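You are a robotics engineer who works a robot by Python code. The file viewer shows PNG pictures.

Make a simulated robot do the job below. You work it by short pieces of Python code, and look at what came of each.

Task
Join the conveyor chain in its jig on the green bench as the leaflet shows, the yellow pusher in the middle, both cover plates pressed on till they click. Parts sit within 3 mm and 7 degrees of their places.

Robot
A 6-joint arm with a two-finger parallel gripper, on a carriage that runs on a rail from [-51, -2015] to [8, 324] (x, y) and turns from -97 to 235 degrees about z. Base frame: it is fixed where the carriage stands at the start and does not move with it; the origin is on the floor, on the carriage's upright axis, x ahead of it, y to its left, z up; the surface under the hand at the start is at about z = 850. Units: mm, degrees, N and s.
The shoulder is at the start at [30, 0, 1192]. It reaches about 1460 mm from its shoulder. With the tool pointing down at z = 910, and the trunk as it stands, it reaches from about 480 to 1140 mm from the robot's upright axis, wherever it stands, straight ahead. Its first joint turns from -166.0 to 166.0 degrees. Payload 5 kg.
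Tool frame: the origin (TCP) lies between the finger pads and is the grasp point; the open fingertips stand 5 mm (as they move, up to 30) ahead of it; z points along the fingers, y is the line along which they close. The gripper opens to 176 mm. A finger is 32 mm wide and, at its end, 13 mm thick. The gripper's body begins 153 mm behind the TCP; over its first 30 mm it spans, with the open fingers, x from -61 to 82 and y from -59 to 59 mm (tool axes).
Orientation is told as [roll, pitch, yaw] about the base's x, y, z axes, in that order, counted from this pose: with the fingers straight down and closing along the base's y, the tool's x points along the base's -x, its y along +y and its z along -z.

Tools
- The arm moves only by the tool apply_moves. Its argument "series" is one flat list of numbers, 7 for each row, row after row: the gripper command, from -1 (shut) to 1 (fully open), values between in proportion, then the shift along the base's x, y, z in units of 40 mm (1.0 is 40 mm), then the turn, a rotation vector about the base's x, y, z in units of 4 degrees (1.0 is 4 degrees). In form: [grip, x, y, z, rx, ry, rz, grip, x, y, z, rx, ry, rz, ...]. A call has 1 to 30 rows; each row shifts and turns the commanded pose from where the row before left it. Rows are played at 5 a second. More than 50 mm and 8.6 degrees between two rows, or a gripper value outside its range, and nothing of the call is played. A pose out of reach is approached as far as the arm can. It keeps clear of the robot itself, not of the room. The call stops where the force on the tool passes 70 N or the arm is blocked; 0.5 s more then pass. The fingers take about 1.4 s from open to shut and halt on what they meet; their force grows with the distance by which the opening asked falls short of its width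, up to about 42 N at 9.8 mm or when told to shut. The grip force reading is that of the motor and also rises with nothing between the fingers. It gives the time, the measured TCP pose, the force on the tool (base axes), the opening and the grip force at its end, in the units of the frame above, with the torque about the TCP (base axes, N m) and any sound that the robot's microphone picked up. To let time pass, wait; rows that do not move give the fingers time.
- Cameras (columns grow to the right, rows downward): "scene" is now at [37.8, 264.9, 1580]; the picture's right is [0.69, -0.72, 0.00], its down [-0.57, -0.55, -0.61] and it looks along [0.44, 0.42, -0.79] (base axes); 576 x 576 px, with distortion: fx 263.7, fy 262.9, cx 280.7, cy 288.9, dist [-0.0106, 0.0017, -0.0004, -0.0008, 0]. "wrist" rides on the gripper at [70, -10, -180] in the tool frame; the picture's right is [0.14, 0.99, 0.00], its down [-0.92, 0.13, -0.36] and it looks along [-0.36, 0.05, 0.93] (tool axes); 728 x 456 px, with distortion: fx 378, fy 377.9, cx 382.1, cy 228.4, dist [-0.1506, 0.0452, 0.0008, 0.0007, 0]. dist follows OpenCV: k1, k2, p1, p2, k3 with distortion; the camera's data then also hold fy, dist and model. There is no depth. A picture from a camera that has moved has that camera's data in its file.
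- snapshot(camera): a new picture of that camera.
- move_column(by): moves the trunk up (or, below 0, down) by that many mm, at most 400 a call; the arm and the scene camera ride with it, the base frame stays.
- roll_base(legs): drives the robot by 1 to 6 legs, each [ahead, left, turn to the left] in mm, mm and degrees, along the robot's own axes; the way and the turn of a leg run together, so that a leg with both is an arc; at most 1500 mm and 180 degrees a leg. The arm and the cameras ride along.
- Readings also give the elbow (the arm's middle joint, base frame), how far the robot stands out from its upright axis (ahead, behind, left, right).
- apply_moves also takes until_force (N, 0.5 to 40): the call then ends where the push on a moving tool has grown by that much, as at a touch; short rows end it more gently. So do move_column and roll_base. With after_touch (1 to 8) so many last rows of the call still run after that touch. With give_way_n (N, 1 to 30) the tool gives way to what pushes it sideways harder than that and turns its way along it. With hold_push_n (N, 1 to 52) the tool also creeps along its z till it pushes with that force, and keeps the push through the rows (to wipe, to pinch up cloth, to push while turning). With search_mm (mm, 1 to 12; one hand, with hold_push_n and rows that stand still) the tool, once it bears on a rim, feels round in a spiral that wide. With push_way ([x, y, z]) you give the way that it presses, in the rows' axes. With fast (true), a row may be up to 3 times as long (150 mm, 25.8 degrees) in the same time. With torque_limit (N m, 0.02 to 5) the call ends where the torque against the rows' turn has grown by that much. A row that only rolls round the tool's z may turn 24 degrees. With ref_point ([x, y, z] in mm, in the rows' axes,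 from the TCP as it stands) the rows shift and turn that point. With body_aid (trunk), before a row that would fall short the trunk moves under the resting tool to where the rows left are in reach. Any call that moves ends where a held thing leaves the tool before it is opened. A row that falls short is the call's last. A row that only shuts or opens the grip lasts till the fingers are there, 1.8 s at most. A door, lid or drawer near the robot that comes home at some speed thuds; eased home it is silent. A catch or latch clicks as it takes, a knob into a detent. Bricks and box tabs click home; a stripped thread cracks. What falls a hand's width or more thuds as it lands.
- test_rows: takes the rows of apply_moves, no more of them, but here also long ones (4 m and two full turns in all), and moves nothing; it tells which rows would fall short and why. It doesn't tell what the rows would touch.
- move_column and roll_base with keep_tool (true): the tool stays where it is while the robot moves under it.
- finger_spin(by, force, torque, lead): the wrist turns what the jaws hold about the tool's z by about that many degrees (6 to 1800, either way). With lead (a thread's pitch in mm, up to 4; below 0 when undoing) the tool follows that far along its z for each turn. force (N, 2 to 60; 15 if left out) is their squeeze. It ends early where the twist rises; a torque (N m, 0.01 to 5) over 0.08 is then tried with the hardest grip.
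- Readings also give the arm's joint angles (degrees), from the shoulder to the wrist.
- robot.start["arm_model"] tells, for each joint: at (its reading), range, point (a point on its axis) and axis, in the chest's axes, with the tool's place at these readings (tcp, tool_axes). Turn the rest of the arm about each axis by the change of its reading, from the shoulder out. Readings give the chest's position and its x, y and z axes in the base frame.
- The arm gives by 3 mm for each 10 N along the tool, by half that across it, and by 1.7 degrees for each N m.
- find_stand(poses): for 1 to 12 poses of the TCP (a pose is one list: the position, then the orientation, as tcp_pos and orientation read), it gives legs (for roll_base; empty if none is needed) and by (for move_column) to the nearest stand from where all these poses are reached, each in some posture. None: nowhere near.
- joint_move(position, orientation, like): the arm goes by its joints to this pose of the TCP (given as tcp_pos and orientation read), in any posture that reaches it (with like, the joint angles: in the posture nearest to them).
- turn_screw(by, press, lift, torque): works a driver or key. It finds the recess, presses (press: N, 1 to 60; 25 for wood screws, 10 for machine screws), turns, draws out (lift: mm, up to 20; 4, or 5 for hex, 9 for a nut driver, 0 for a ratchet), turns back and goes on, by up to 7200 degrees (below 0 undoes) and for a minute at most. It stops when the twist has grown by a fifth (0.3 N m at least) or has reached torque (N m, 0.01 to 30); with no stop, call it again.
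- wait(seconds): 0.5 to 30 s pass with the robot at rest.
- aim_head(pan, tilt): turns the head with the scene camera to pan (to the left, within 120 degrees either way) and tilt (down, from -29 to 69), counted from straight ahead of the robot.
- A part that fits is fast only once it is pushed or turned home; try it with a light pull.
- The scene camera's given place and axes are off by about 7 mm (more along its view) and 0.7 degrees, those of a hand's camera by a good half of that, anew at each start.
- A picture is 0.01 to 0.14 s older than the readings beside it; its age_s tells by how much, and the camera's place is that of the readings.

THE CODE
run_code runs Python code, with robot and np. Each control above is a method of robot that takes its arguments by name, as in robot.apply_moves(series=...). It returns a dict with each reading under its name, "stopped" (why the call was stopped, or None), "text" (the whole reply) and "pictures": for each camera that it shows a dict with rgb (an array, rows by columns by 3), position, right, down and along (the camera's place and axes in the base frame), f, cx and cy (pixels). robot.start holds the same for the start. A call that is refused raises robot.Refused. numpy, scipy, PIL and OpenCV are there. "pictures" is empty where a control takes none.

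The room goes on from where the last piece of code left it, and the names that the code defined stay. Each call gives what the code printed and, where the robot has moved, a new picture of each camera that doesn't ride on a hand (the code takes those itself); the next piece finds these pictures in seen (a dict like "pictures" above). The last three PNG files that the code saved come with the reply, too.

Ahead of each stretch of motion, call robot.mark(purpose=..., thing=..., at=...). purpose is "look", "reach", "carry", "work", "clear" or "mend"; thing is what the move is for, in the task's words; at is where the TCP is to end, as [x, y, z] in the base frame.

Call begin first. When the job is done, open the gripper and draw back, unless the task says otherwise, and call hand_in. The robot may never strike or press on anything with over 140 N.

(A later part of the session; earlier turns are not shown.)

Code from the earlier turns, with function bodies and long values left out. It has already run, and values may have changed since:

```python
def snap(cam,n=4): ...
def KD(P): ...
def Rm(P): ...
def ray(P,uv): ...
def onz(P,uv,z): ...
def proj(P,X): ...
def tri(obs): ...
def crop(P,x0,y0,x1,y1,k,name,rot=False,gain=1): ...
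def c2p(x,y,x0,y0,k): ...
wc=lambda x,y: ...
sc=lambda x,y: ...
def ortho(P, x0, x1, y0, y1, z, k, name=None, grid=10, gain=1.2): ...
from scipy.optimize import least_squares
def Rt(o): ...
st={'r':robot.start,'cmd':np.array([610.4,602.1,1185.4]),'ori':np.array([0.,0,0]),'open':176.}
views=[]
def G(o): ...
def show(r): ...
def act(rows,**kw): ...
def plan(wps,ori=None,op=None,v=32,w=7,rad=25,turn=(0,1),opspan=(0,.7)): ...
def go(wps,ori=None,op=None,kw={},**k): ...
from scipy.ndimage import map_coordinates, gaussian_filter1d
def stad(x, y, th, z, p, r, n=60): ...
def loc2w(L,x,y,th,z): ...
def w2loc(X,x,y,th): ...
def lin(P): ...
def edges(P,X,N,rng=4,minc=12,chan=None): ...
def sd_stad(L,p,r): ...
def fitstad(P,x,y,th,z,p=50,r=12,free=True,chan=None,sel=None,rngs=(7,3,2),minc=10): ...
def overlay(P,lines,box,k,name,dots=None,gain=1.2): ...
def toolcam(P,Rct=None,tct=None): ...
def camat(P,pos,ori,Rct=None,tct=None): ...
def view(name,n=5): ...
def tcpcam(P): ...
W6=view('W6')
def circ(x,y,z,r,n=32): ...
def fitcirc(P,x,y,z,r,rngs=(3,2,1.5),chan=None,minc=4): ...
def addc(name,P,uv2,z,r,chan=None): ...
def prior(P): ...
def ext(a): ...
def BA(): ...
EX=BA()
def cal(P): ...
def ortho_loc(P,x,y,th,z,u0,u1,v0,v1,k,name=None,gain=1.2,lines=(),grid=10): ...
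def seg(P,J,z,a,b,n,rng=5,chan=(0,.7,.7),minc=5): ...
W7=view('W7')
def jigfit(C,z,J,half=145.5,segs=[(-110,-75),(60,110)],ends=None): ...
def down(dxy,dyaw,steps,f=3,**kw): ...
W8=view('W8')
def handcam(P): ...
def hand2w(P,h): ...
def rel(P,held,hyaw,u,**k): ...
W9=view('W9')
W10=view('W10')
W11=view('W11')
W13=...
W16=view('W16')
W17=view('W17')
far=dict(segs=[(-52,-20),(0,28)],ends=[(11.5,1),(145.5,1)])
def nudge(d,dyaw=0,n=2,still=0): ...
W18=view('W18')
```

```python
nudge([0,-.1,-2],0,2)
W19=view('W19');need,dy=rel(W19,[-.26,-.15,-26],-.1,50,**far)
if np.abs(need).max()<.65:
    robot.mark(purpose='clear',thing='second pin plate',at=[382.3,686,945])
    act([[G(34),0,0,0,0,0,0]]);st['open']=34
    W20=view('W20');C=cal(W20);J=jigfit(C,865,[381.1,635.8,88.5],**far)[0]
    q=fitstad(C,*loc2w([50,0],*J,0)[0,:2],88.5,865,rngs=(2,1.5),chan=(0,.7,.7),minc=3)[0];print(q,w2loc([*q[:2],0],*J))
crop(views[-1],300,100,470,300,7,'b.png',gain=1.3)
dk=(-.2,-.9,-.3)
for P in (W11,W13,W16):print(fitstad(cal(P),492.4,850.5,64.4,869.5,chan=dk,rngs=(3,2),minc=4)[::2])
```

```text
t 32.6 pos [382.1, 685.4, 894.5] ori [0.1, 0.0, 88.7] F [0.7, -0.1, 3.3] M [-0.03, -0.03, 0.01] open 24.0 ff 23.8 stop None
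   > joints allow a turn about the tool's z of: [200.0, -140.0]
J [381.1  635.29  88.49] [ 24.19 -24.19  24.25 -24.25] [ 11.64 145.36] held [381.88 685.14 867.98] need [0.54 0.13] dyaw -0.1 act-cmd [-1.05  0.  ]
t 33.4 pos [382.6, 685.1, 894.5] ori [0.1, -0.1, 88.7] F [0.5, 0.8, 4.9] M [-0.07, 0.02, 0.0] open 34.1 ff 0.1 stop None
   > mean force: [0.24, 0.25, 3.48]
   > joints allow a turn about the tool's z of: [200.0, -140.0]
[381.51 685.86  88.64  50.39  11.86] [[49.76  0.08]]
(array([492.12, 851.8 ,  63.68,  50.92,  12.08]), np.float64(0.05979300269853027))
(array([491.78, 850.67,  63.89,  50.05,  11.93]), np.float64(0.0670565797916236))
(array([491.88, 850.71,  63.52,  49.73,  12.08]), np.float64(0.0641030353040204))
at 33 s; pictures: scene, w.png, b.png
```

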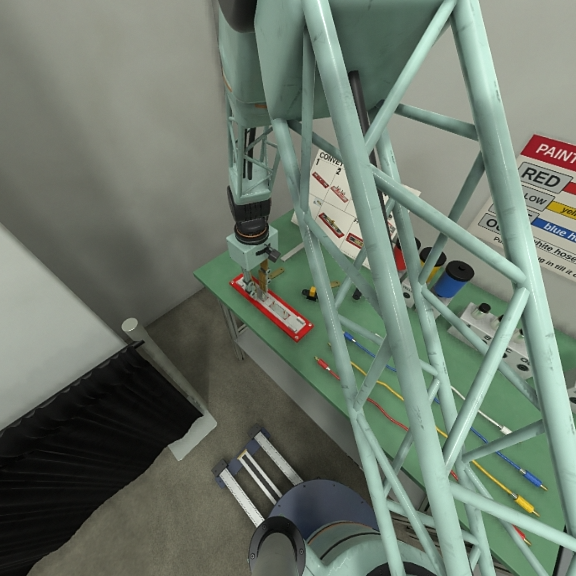

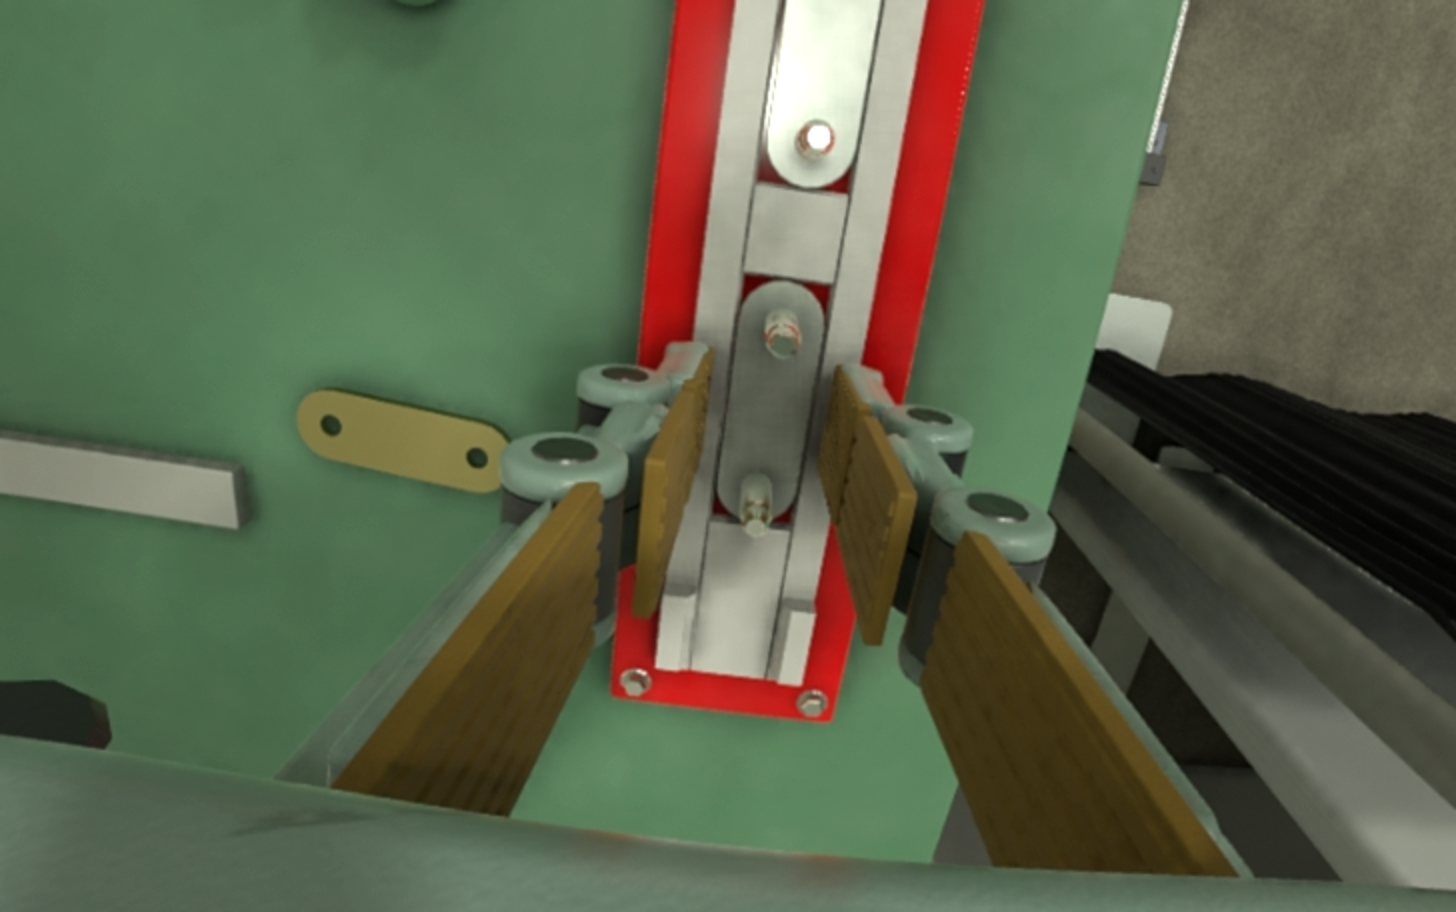

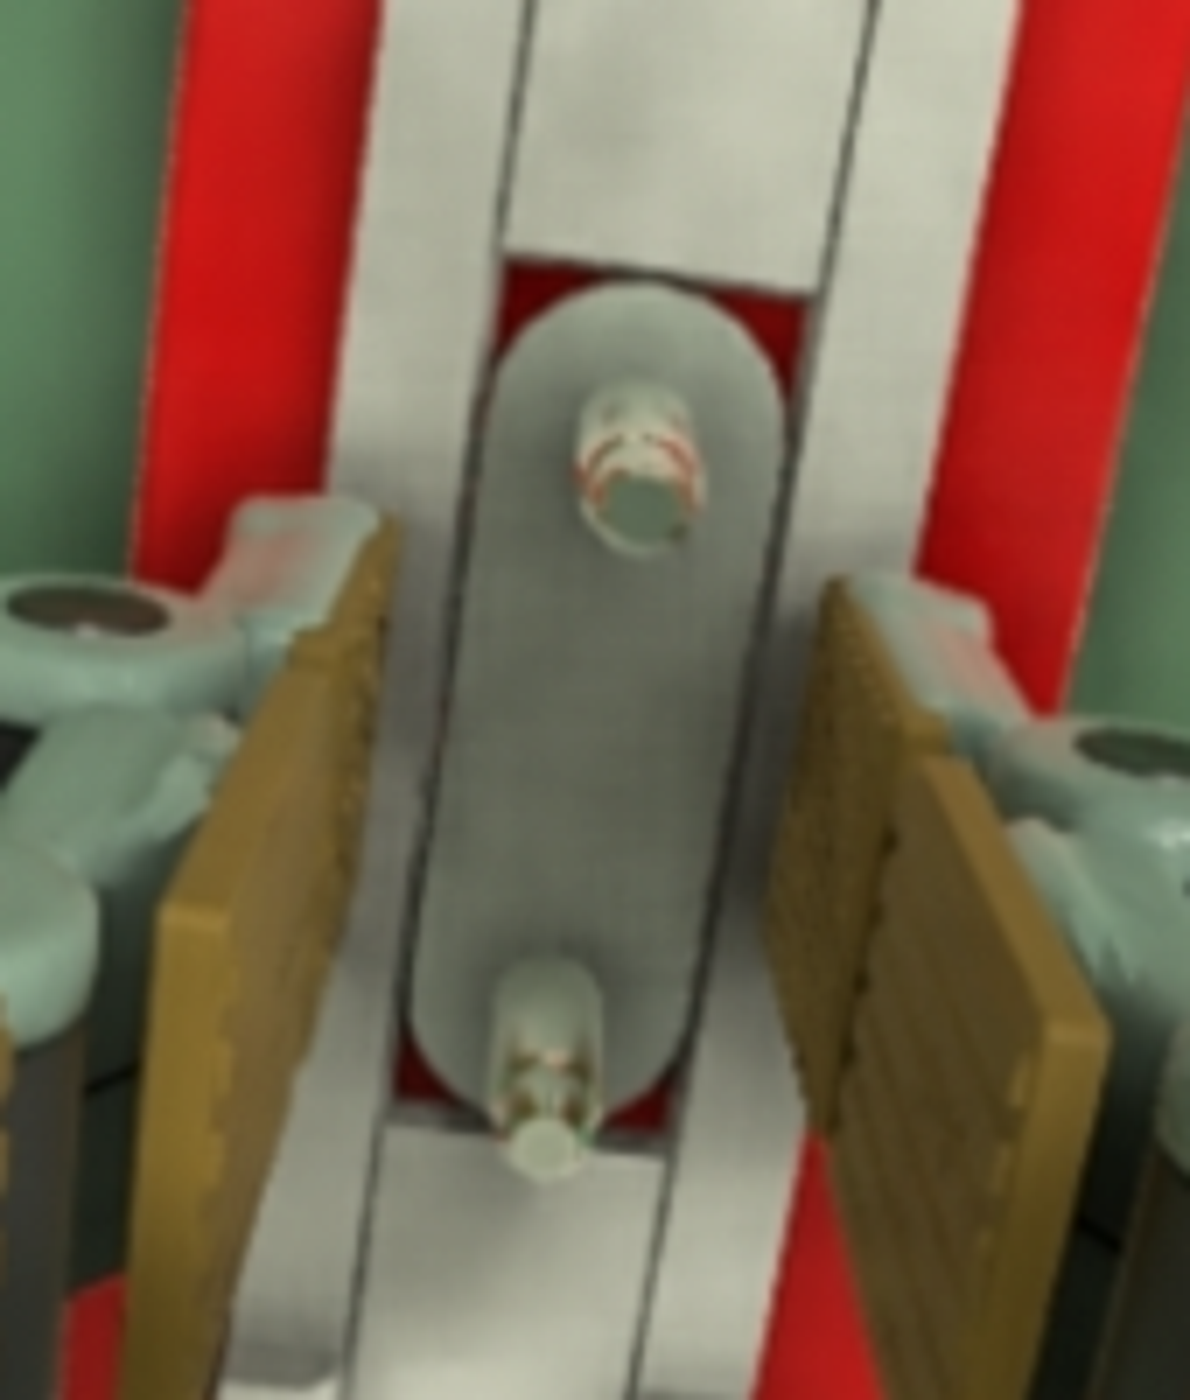

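```python
robot.mark(purpose='reach',thing='first black link',at=[491.9,850.7,888.5])
go([[383,687,942],[490,848,942],[491.9,850.7,904]],ori=63.8,op=40,rad=26,v=34,turn=(.17,.88))
W21=view('W21');print(prior(W21))
for z in (868.5,870.5): print(fitstad(cal(W21),491.9,850.7,63.8,z,chan=dk,rngs=(4,2),minc=4)[::2])
crop(W21,300,100,470,300,7,'b.png',gain=1.6)
```

```text
t 36.0 pos [490.6, 850.0, 903.6] ori [-0.2, 0.1, 64.0] F [0.5, 0.1, -0.1] M [-0.01, -0.03, -0.01] open 40.2 ff 0.1 stop None
   > joints allow a turn about the tool's z of: [170.0, -170.0]
[490.34 849.89 903.15  -0.2    0.11  64.02]
(array([492.59, 851.58,  63.67,  49.85,  12.04]), np.float64(0.07409782821605582))
(array([492.4 , 851.  ,  63.67,  49.39,  11.92]), np.float64(0.07397878725002549))
at 36 s; pictures: scene, w.png, b.png
```

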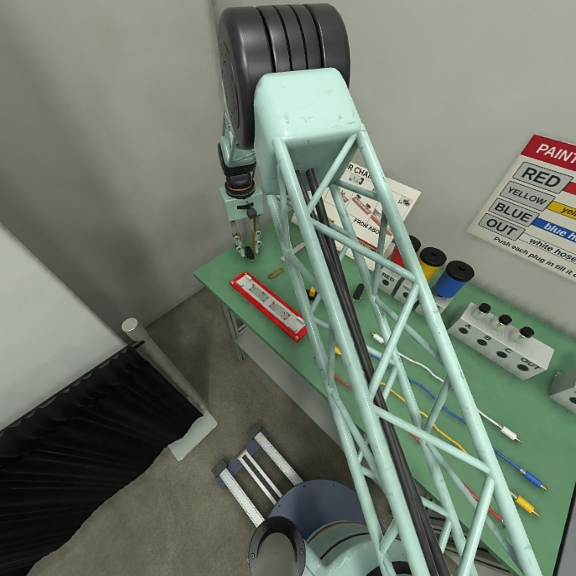

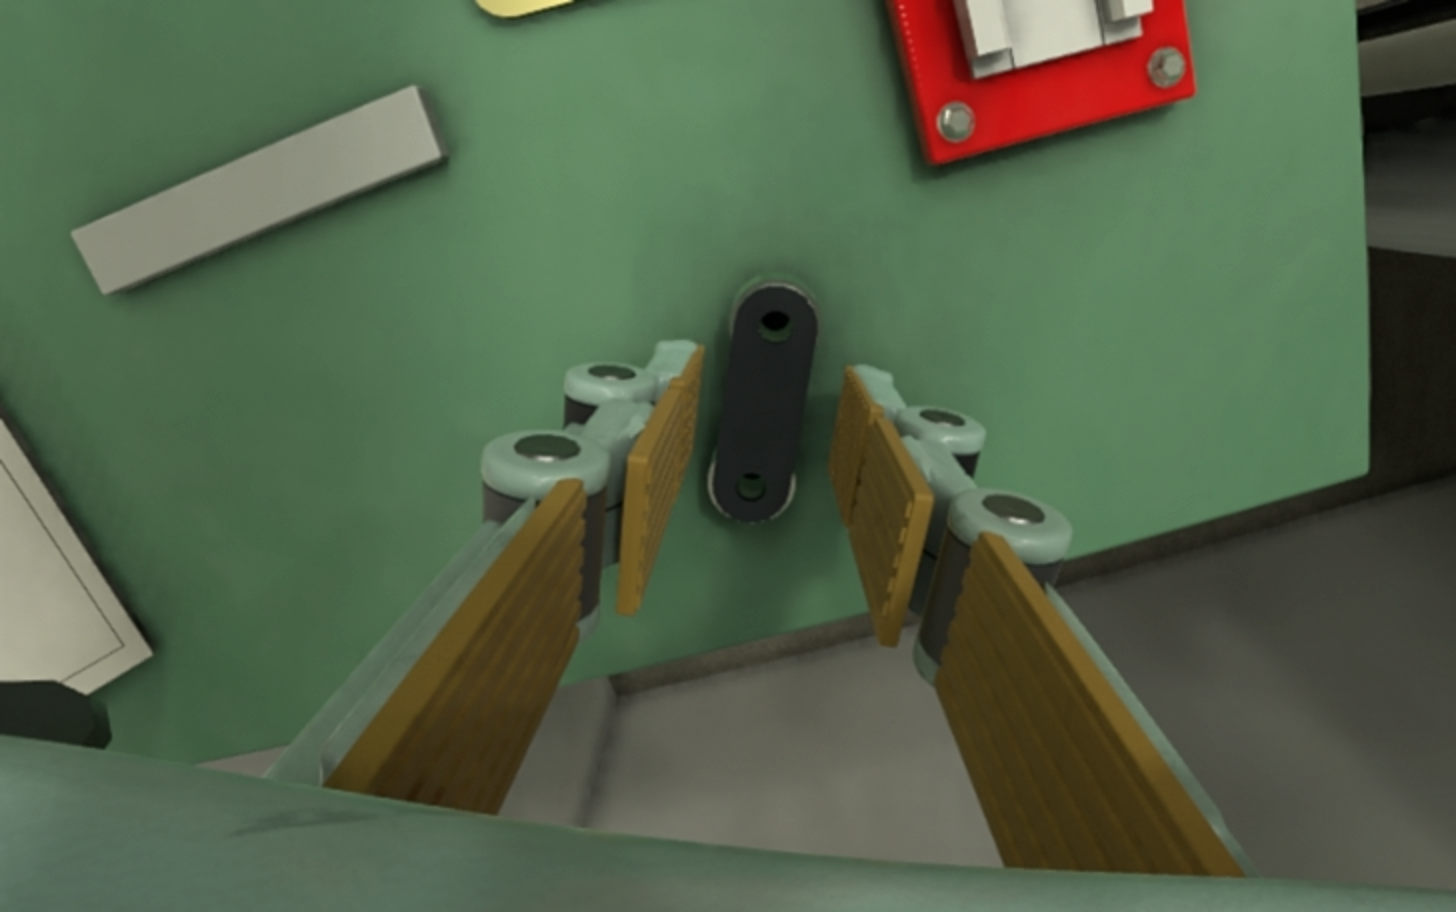

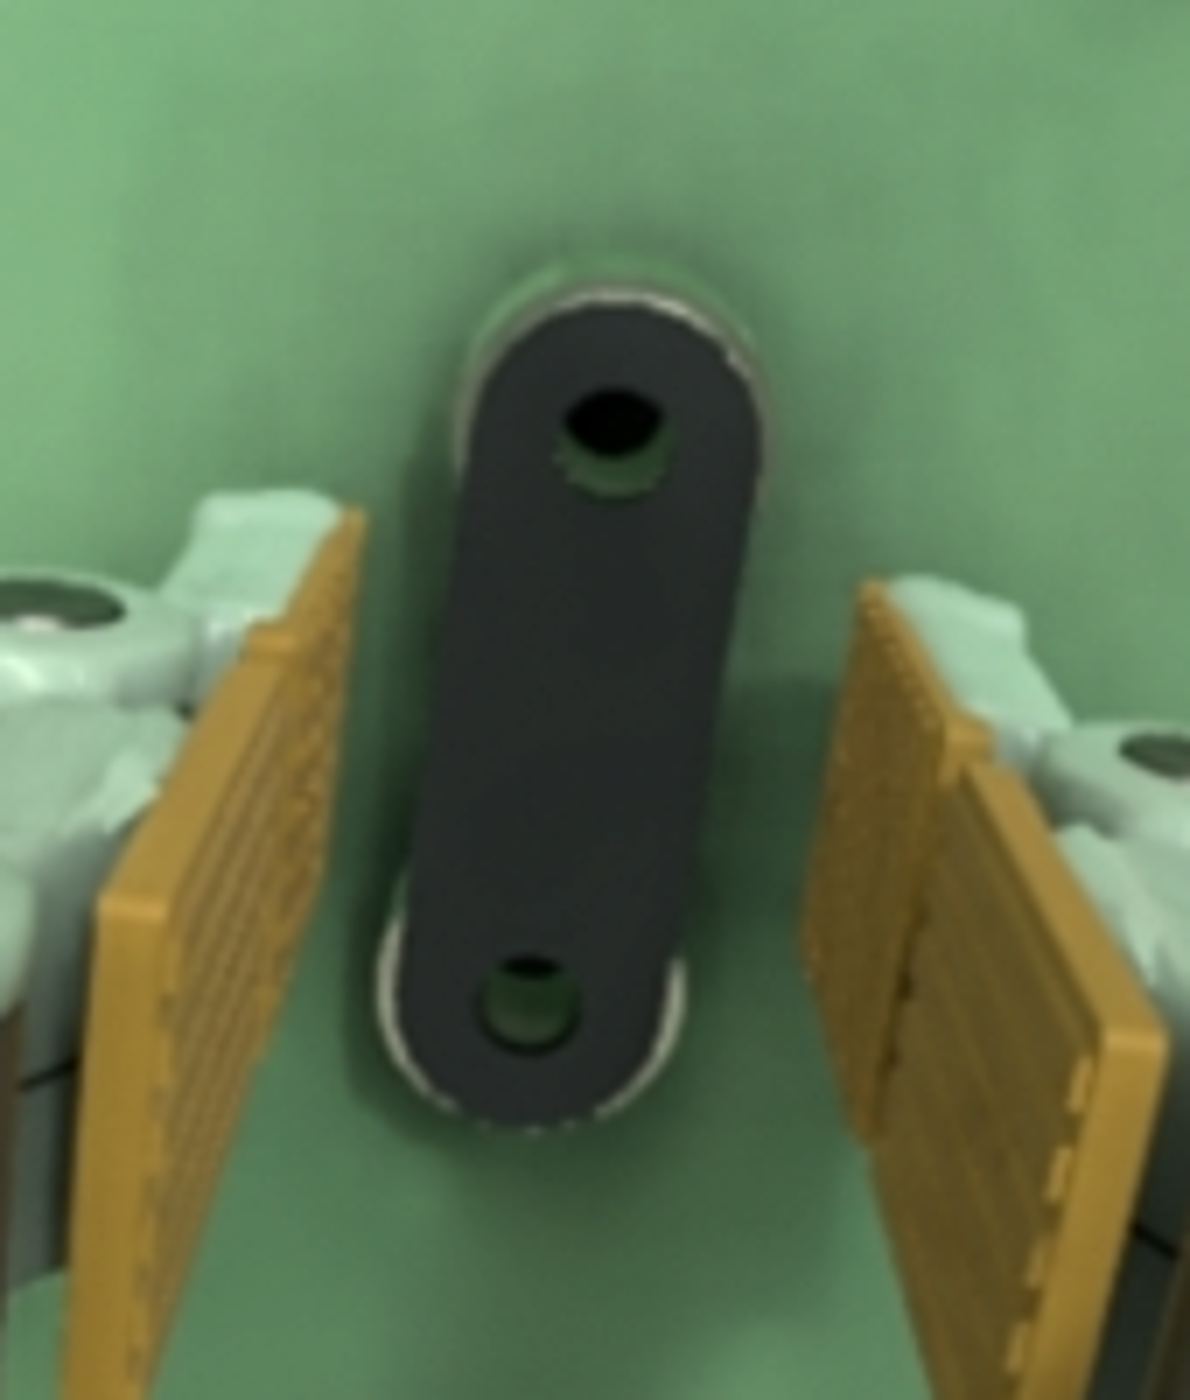

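```python
go([[493.2,851.6,889]],ori=63.6,op=32,v=8)
act([[G(17),0,0,0,0,0,0]]);st['open']=17
W22=view('W22');print(prior(W22))
for z in (-19,-21): print(fitstad(handcam(W22),0,0,0,z,chan=dk,rngs=(4,2),minc=4)[::2])
crop(W22,300,100,470,300,7,'b.png',gain=1.6)
```

```text
t 36.8 pos [492.7, 850.7, 889.8] ori [-0.2, 0.1, 63.5] F [-1.1, 0.3, 0.0] M [0.03, 0.01, -0.02] open 32.8 ff 0.0 stop None
   > joints allow a turn about the tool's z of: [170.0, -170.0]
t 37.6 pos [493.4, 851.2, 889.7] ori [-0.1, 0.1, 63.5] F [-0.6, -0.2, -0.1] M [0.07, -0.07, 0.0] open 23.5 ff 23.7 stop None
   > mean force: [-0.17, -0.31, 0.09]
   > joints allow a turn about the tool's z of: [170.0, -170.0]
[492.93 851.36 889.14  -0.15   0.03  63.55]
(array([-0.59, -0.16, -0.12, 49.87, 11.8 ]), np.float64(0.13112036869328758))
(array([ 0.04, -0.06, -0.12, 50.37, 11.92]), np.float64(0.13034200369003113))
at 38 s; pictures: scene, w.png, b.png
```

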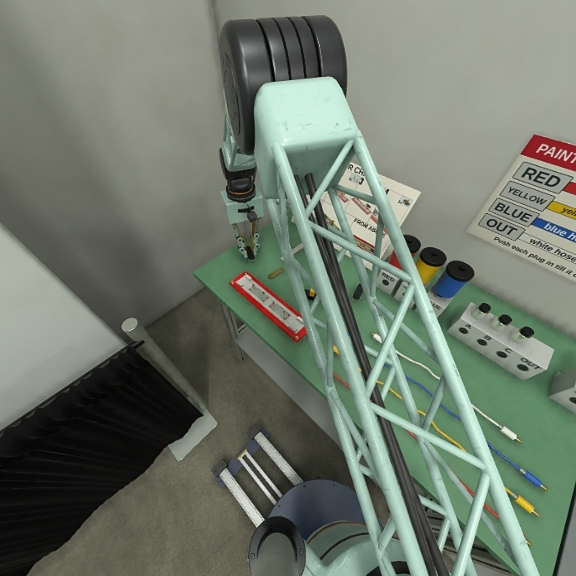

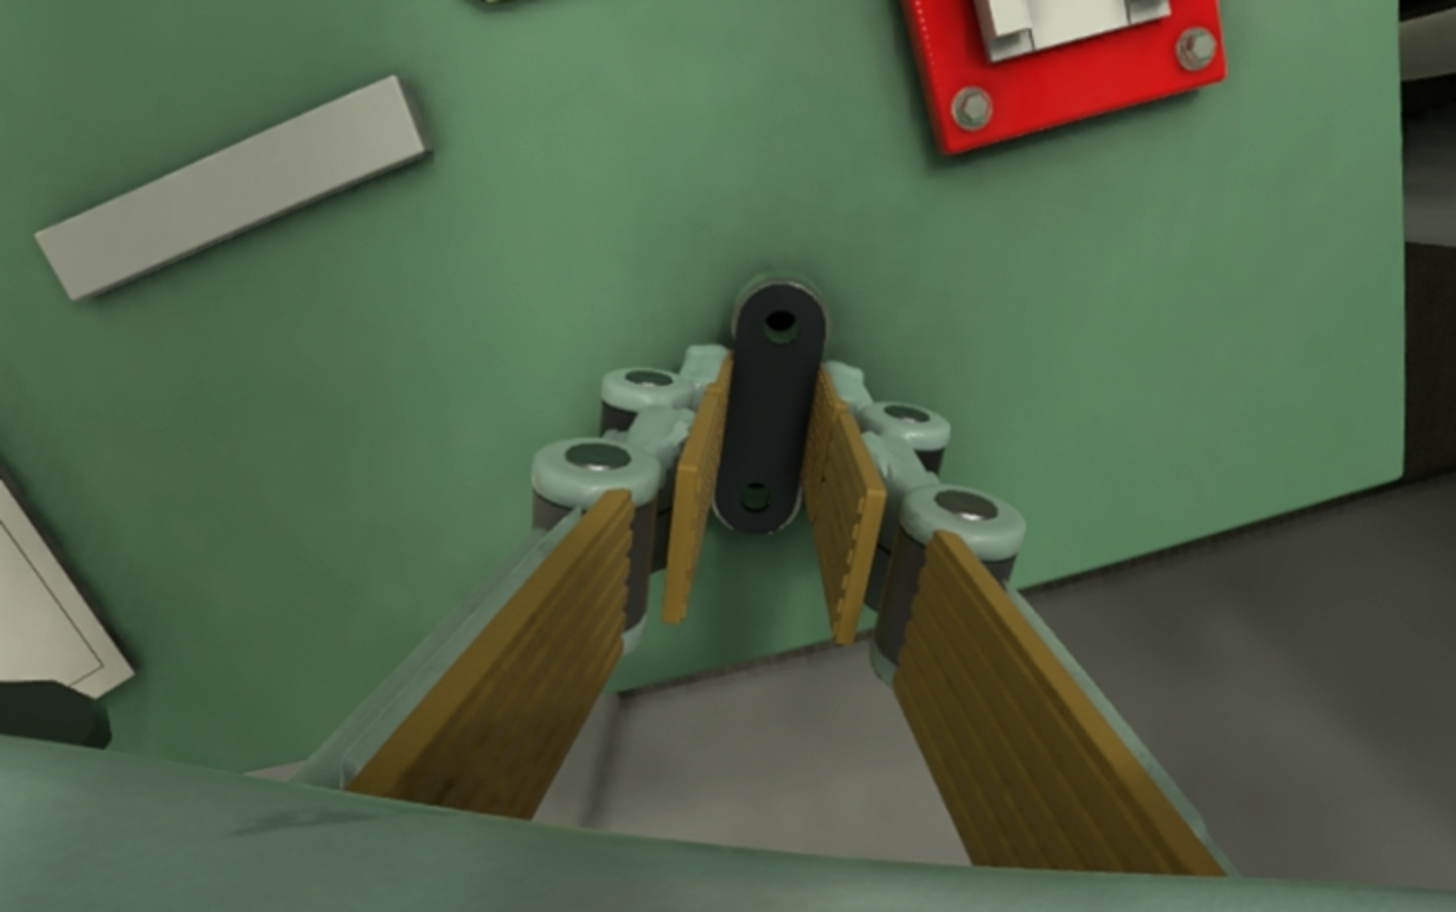

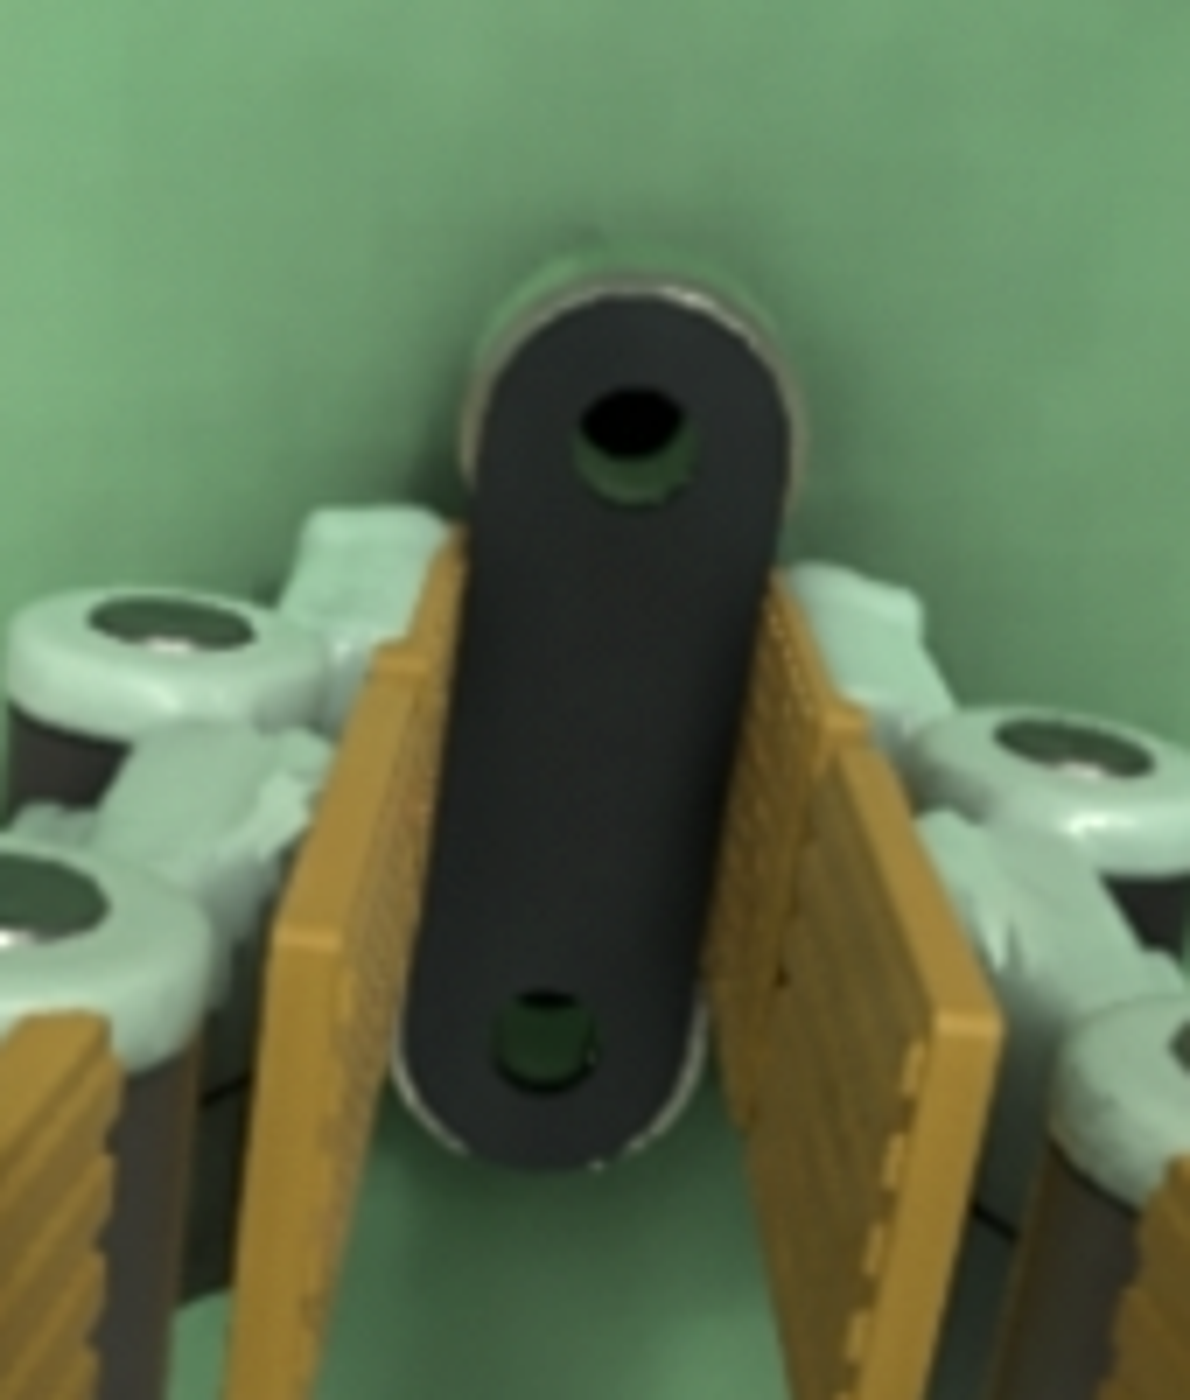

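```python
JW=np.array([381.1,635.7,88.51])
def jigloc(P,verbose=True):
    pr=prior(P);p=pr.copy();Ls=[];Ns=[]
    for s in (1,-1):
        for u in np.arange(-108,108.1,1.5): Ls.append((u,s*24.24));Ns.append((0,s))
    for v in np.arange(-11,11.1,.7):
        for u,n in [(-145.5,-1),(145.5,1),(-88.5,1),(11.6,1)]:
            if abs(u)<100 and abs(v)<7 and len(views)>12: continue
            Ls.append((u,v));Ns.append((n,0))
    X=loc2w(Ls,*JW,865);N=loc2w(Ns,0,0,JW[2],0);im=P['rgb'].astype(float)
    for rng in (5,2.5):
        C=camat(P,p[:3],p[3:],*ext(EX));front=((X-C['position'])@C['along']>50)
        e,i=edges(C,X,N,rng,5,(0,.7,.7));E=onz(C,e,865)
        col=lambda Y:np.array([map_coordinates(im[...,c],proj(C,Y).T[::-1],order=1) for c in range(3)]).T
        co,ci=col(E+1.6*N[i]),col(E-1.6*N[i]);ok=(co[:,0]>2*co[:,1])&(ci[:,2]>.75*ci[:,0])&(ci[:,1]<1.09*ci[:,0])&(ci[:,0]>70)&front[i]
        e=e[ok];i=i[ok]
        def f(a):
            E=onz(camat(P,a[:3],a[3:],*ext(EX)),e,865);return np.r_[((E-X[i])*N[i]).sum(1)/.15,(a-pr)/[.8,.8,.5,.06,.06,.1]]
        s=least_squares(f,p,loss='cauchy',f_scale=1.5,x_scale=[1,1,1,.2,.2,.2],diff_step=None);p=s.x
    P['pose']=p
    if verbose:
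        L=np.array(Ls)[i];en=np.array(Ns)[i][:,0]!=0
        print(P['name'],'pose',p,'-prior',p-pr,'-cmd',p[:3]-P['cmd'],'n',len(i),'u',L[~en,0].min(),L[~en,0].max(),'ends',np.unique(L[en,0],return_counts=True),'res',round(np.median(np.abs(s.fun[:-6]))*.15,3))
    return p
def heldloc(P,h): return w2loc(hand2w(P,h),*JW)[0],round(hand2w(P,h)[2],2)
for P in (W6,W7,W8,W9,W10,W17,W18,W19,W20): jigloc(P)
robot.mark(purpose='carry',thing='first black link',at=[383.7,735.7,905])
go([[492,850.5,952],[385,737,952],[383.7,735.7,938]],ori=88.6,rad=22,v=30,turn=(.2,.9))
W23=view('W23');jigloc(W23)
q=fitstad(handcam(W23),0,0,0,-20.3,chan=dk,rngs=(3,2),minc=4)[0];print(q)
print(heldloc(W23,[-25.2,-.1,-39.8]),heldloc(W23,[24.8,-.1,-39.8]))
crop(W23,300,100,470,300,7,'b.png',gain=1.3)
```

```text
W6 pose [384.27 589.74 921.9    0.05  -0.14  88.76] -prior [-0.1   0.24 -0.05 -0.01 -0.02 -0.02] -cmd [ 0.27  1.74 -0.1 ] n 256 u -108.0 108.0 ends (array([-145.5,  -88.5,   11.6,  145.5]), array([32, 12, 12, 32])) res 0.056
W7 pose [378.96 586.07 901.35   0.13   0.17  88.78] -prior [-0.28 -0.22 -0.07 -0.01  0.2   0.01] -cmd [-0.64  0.27 -0.65] n 240 u -108.0 108.0 ends (array([-145.5,  -88.5,   11.6]), array([32, 12, 12])) res 0.039
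W8 pose [380.76 586.55 893.93   0.11   0.13  88.29] -prior [ 0.39  0.12 -0.05 -0.    0.17 -0.02] -cmd [ 0.56  0.2  -0.02] n 238 u -108.0 108.0 ends (array([-145.5,  -88.5,   11.6]), array([32, 12, 12])) res 0.033
W9 pose [379.31 586.49 893.94  -0.05   0.12  88.31] -prior [-0.39 -0.23 -0.02 -0.01  0.14  0.01] -cmd [ 0.11  0.14 -0.01] n 240 u -108.0 108.0 ends (array([-145.5,  -88.5,   11.6]), array([32, 12, 12])) res 0.037
W10 pose [379.29 586.86 894.49   0.07   0.16  88.33] -prior [ 0.57 -0.13 -0.31 -0.01  0.13 -0.07] -cmd [0.09 0.51 0.54] n 253 u -108.0 108.0 ends (array([-145.5,  -88.5,   11.6]), array([32, 12, 12])) res 0.038
W17 pose [380.61 685.86 898.14   0.1   -0.08  88.64] -prior [-0.15  0.03 -0.01  0.   -0.01 -0.02] -cmd [-1.69 -0.14 -0.86] n 180 u -63.0 108.0 ends (array([ 11.6, 145.5]), array([12, 32])) res 0.037
W18 pose [382.07 686.02 896.07   0.02  -0.07  88.66] -prior [ 0.18 -0.16  1.23 -0.   -0.03 -0.01] -cmd [-0.73  0.02  0.57] n 174 u -61.5 108.0 ends (array([ 11.6, 145.5]), array([12, 32])) res 0.039
W19 pose [381.76 685.69 894.22   0.03  -0.04  88.69] -prior [ 0.01  0.3   0.24 -0.01 -0.02 -0.  ] -cmd [-1.04 -0.21  0.72] n 175 u -61.5 108.0 ends (array([ 11.6, 145.5]), array([12, 32])) res 0.05
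W20 pose [382.56 684.99 894.83   0.02  -0.14  88.66] -prior [ 0.87 -0.72  0.64 -0.01 -0.03 -0.04] -cmd [-0.24 -0.91  1.33] n 185 u -63.0 108.0 ends (array([ 11.6, 145.5]), array([12, 32])) res 0.042
t 40.1 pos [382.0, 736.0, 937.2] ori [-0.1, 0.2, 88.8] F [-0.4, 0.4, -0.8] M [0.03, -0.07, 0.0] open 23.5 ff 23.9 stop None
   > joints allow a turn about the tool's z of: [190.0, -140.0]
W23 pose [382.21 736.6  937.69  -0.22   0.24  88.79] -prior [ 0.17  0.35 -0.01 -0.    0.02 -0.01] -cmd [-1.49  0.9  -0.31] n 153 u -21.0 94.5 ends (array([11.6]), array([3])) res 0.034
[-0.19 -0.06 -0.15 50.13 11.92]
(array([75.53,  1.13]), np.float64(898.0)) (array([125.53,   1.38]), np.float64(897.79))
at 40 s; pictures: scene, w.png, b.png
```

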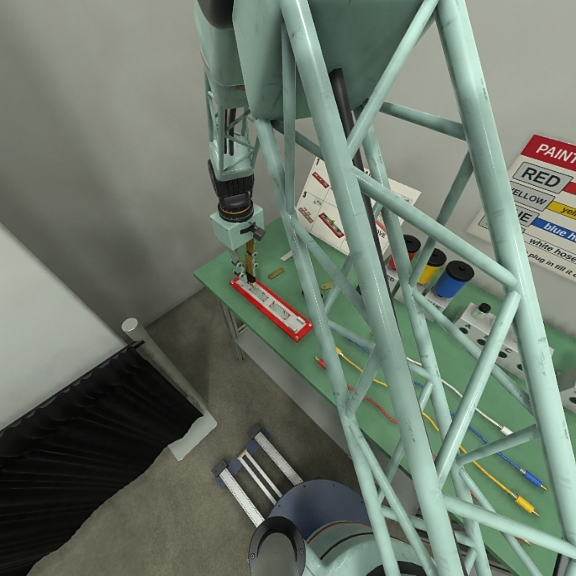

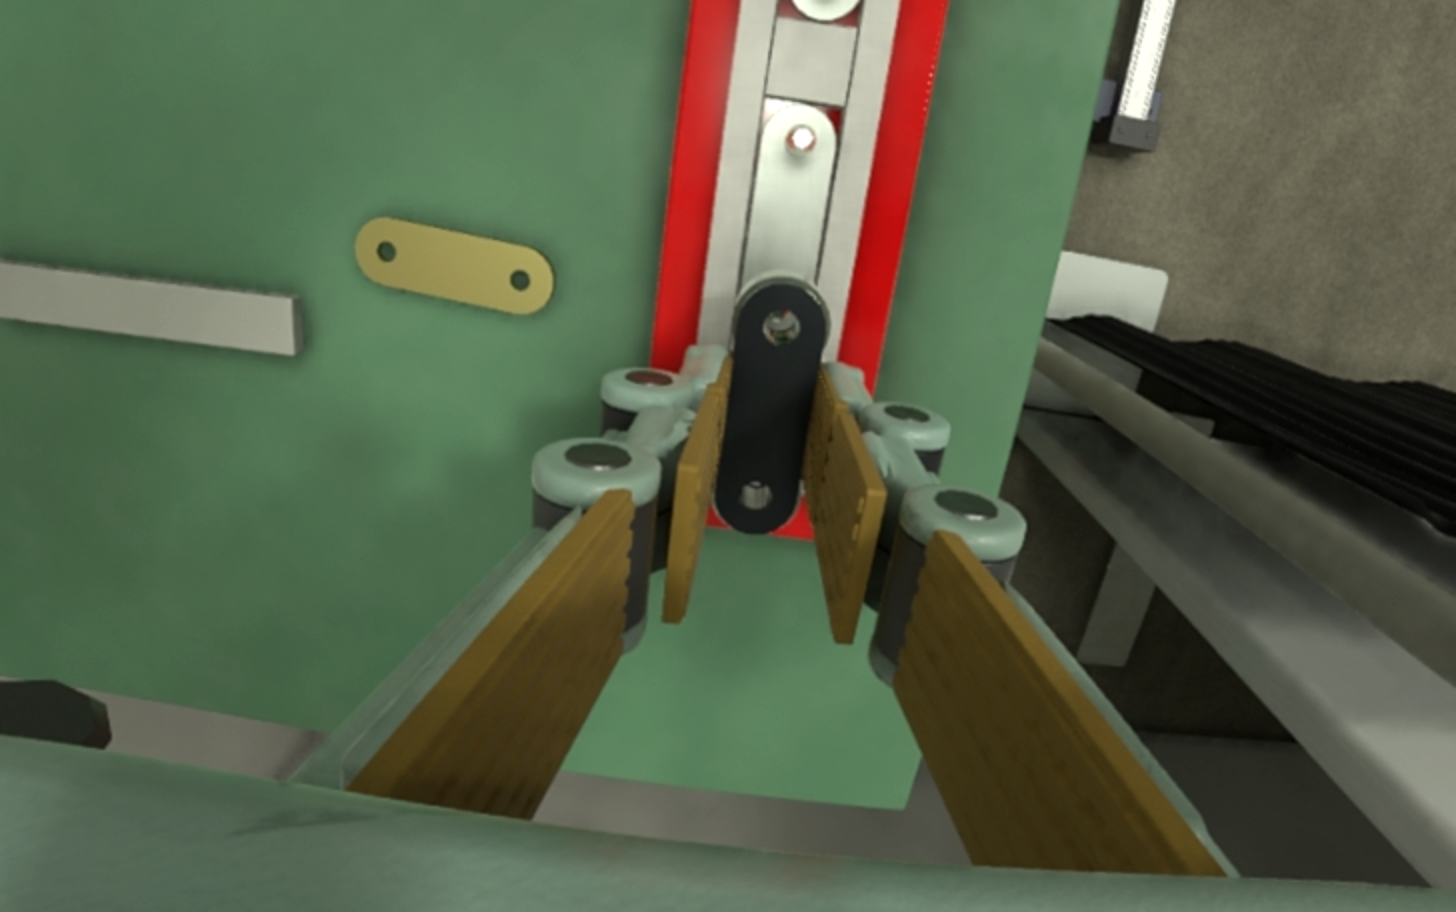

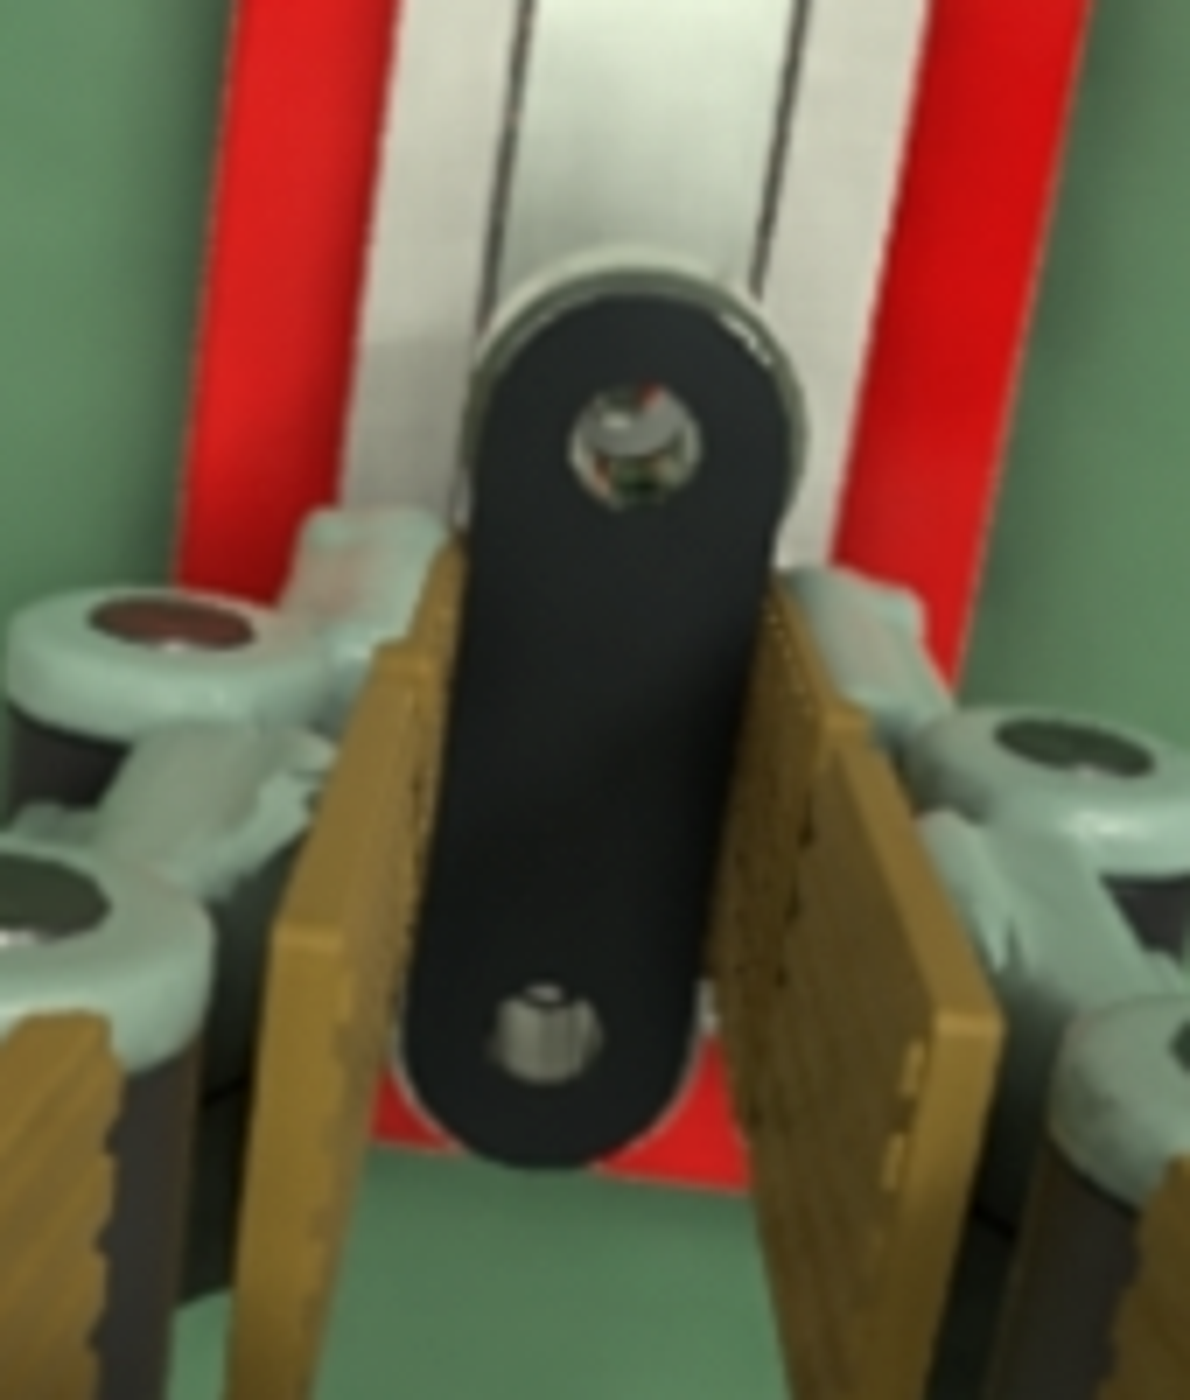

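```python
down([.4,-.4],-.1,[1.5,1.5,1.5,2,2,3,4,4,4,4,3,2,1,1,1,1],f=6)
W24=view('W24');jigloc(W24)
q=fitstad(handcam(W24),0,0,0,-20.3,chan=dk,rngs=(3,2),minc=4)[0];print(q)
print(heldloc(W24,[-25.2,-.1,-39.8]),heldloc(W24,[24.8,-.1,-39.8]))
crop(W24,300,100,470,300,7,'b.png',gain=1.3)
```

```text
t 43.9 pos [384.0, 734.6, 905.8] ori [-0.1, 0.0, 88.7] F [0.3, -0.6, 0.5] M [0.03, -0.05, -0.02] open 23.5 ff 24.2 stop stopped in row 16: the force on the tool changed by as much as was asked; the commanded pose now lies on the row's line, as far along as the tool got
   > joints allow a turn about the tool's z of: [190.0, -140.0]
   > stopped in row 16: the force on the tool changed by as much as was asked; the commanded pose now lies on the row's line, as far along as the tool got
W24 pose [384.15 735.57 905.05  -0.18   0.02  88.7 ] -prior [ 0.23  0.51 -0.04 -0.    0.   -0.03] -cmd [ 0.05  0.27 -0.  ] n 141 u -15.0 87.0 ends (array([ 11.6, 145.5]), array([4, 5])) res 0.033
[-0.28 -0.07 -0.13 50.1  11.94]
(array([74.7 , -0.76]), np.float64(865.26)) (array([124.7,  -0.6]), np.float64(865.24))
at 44 s; pictures: scene, w.png, b.png
```

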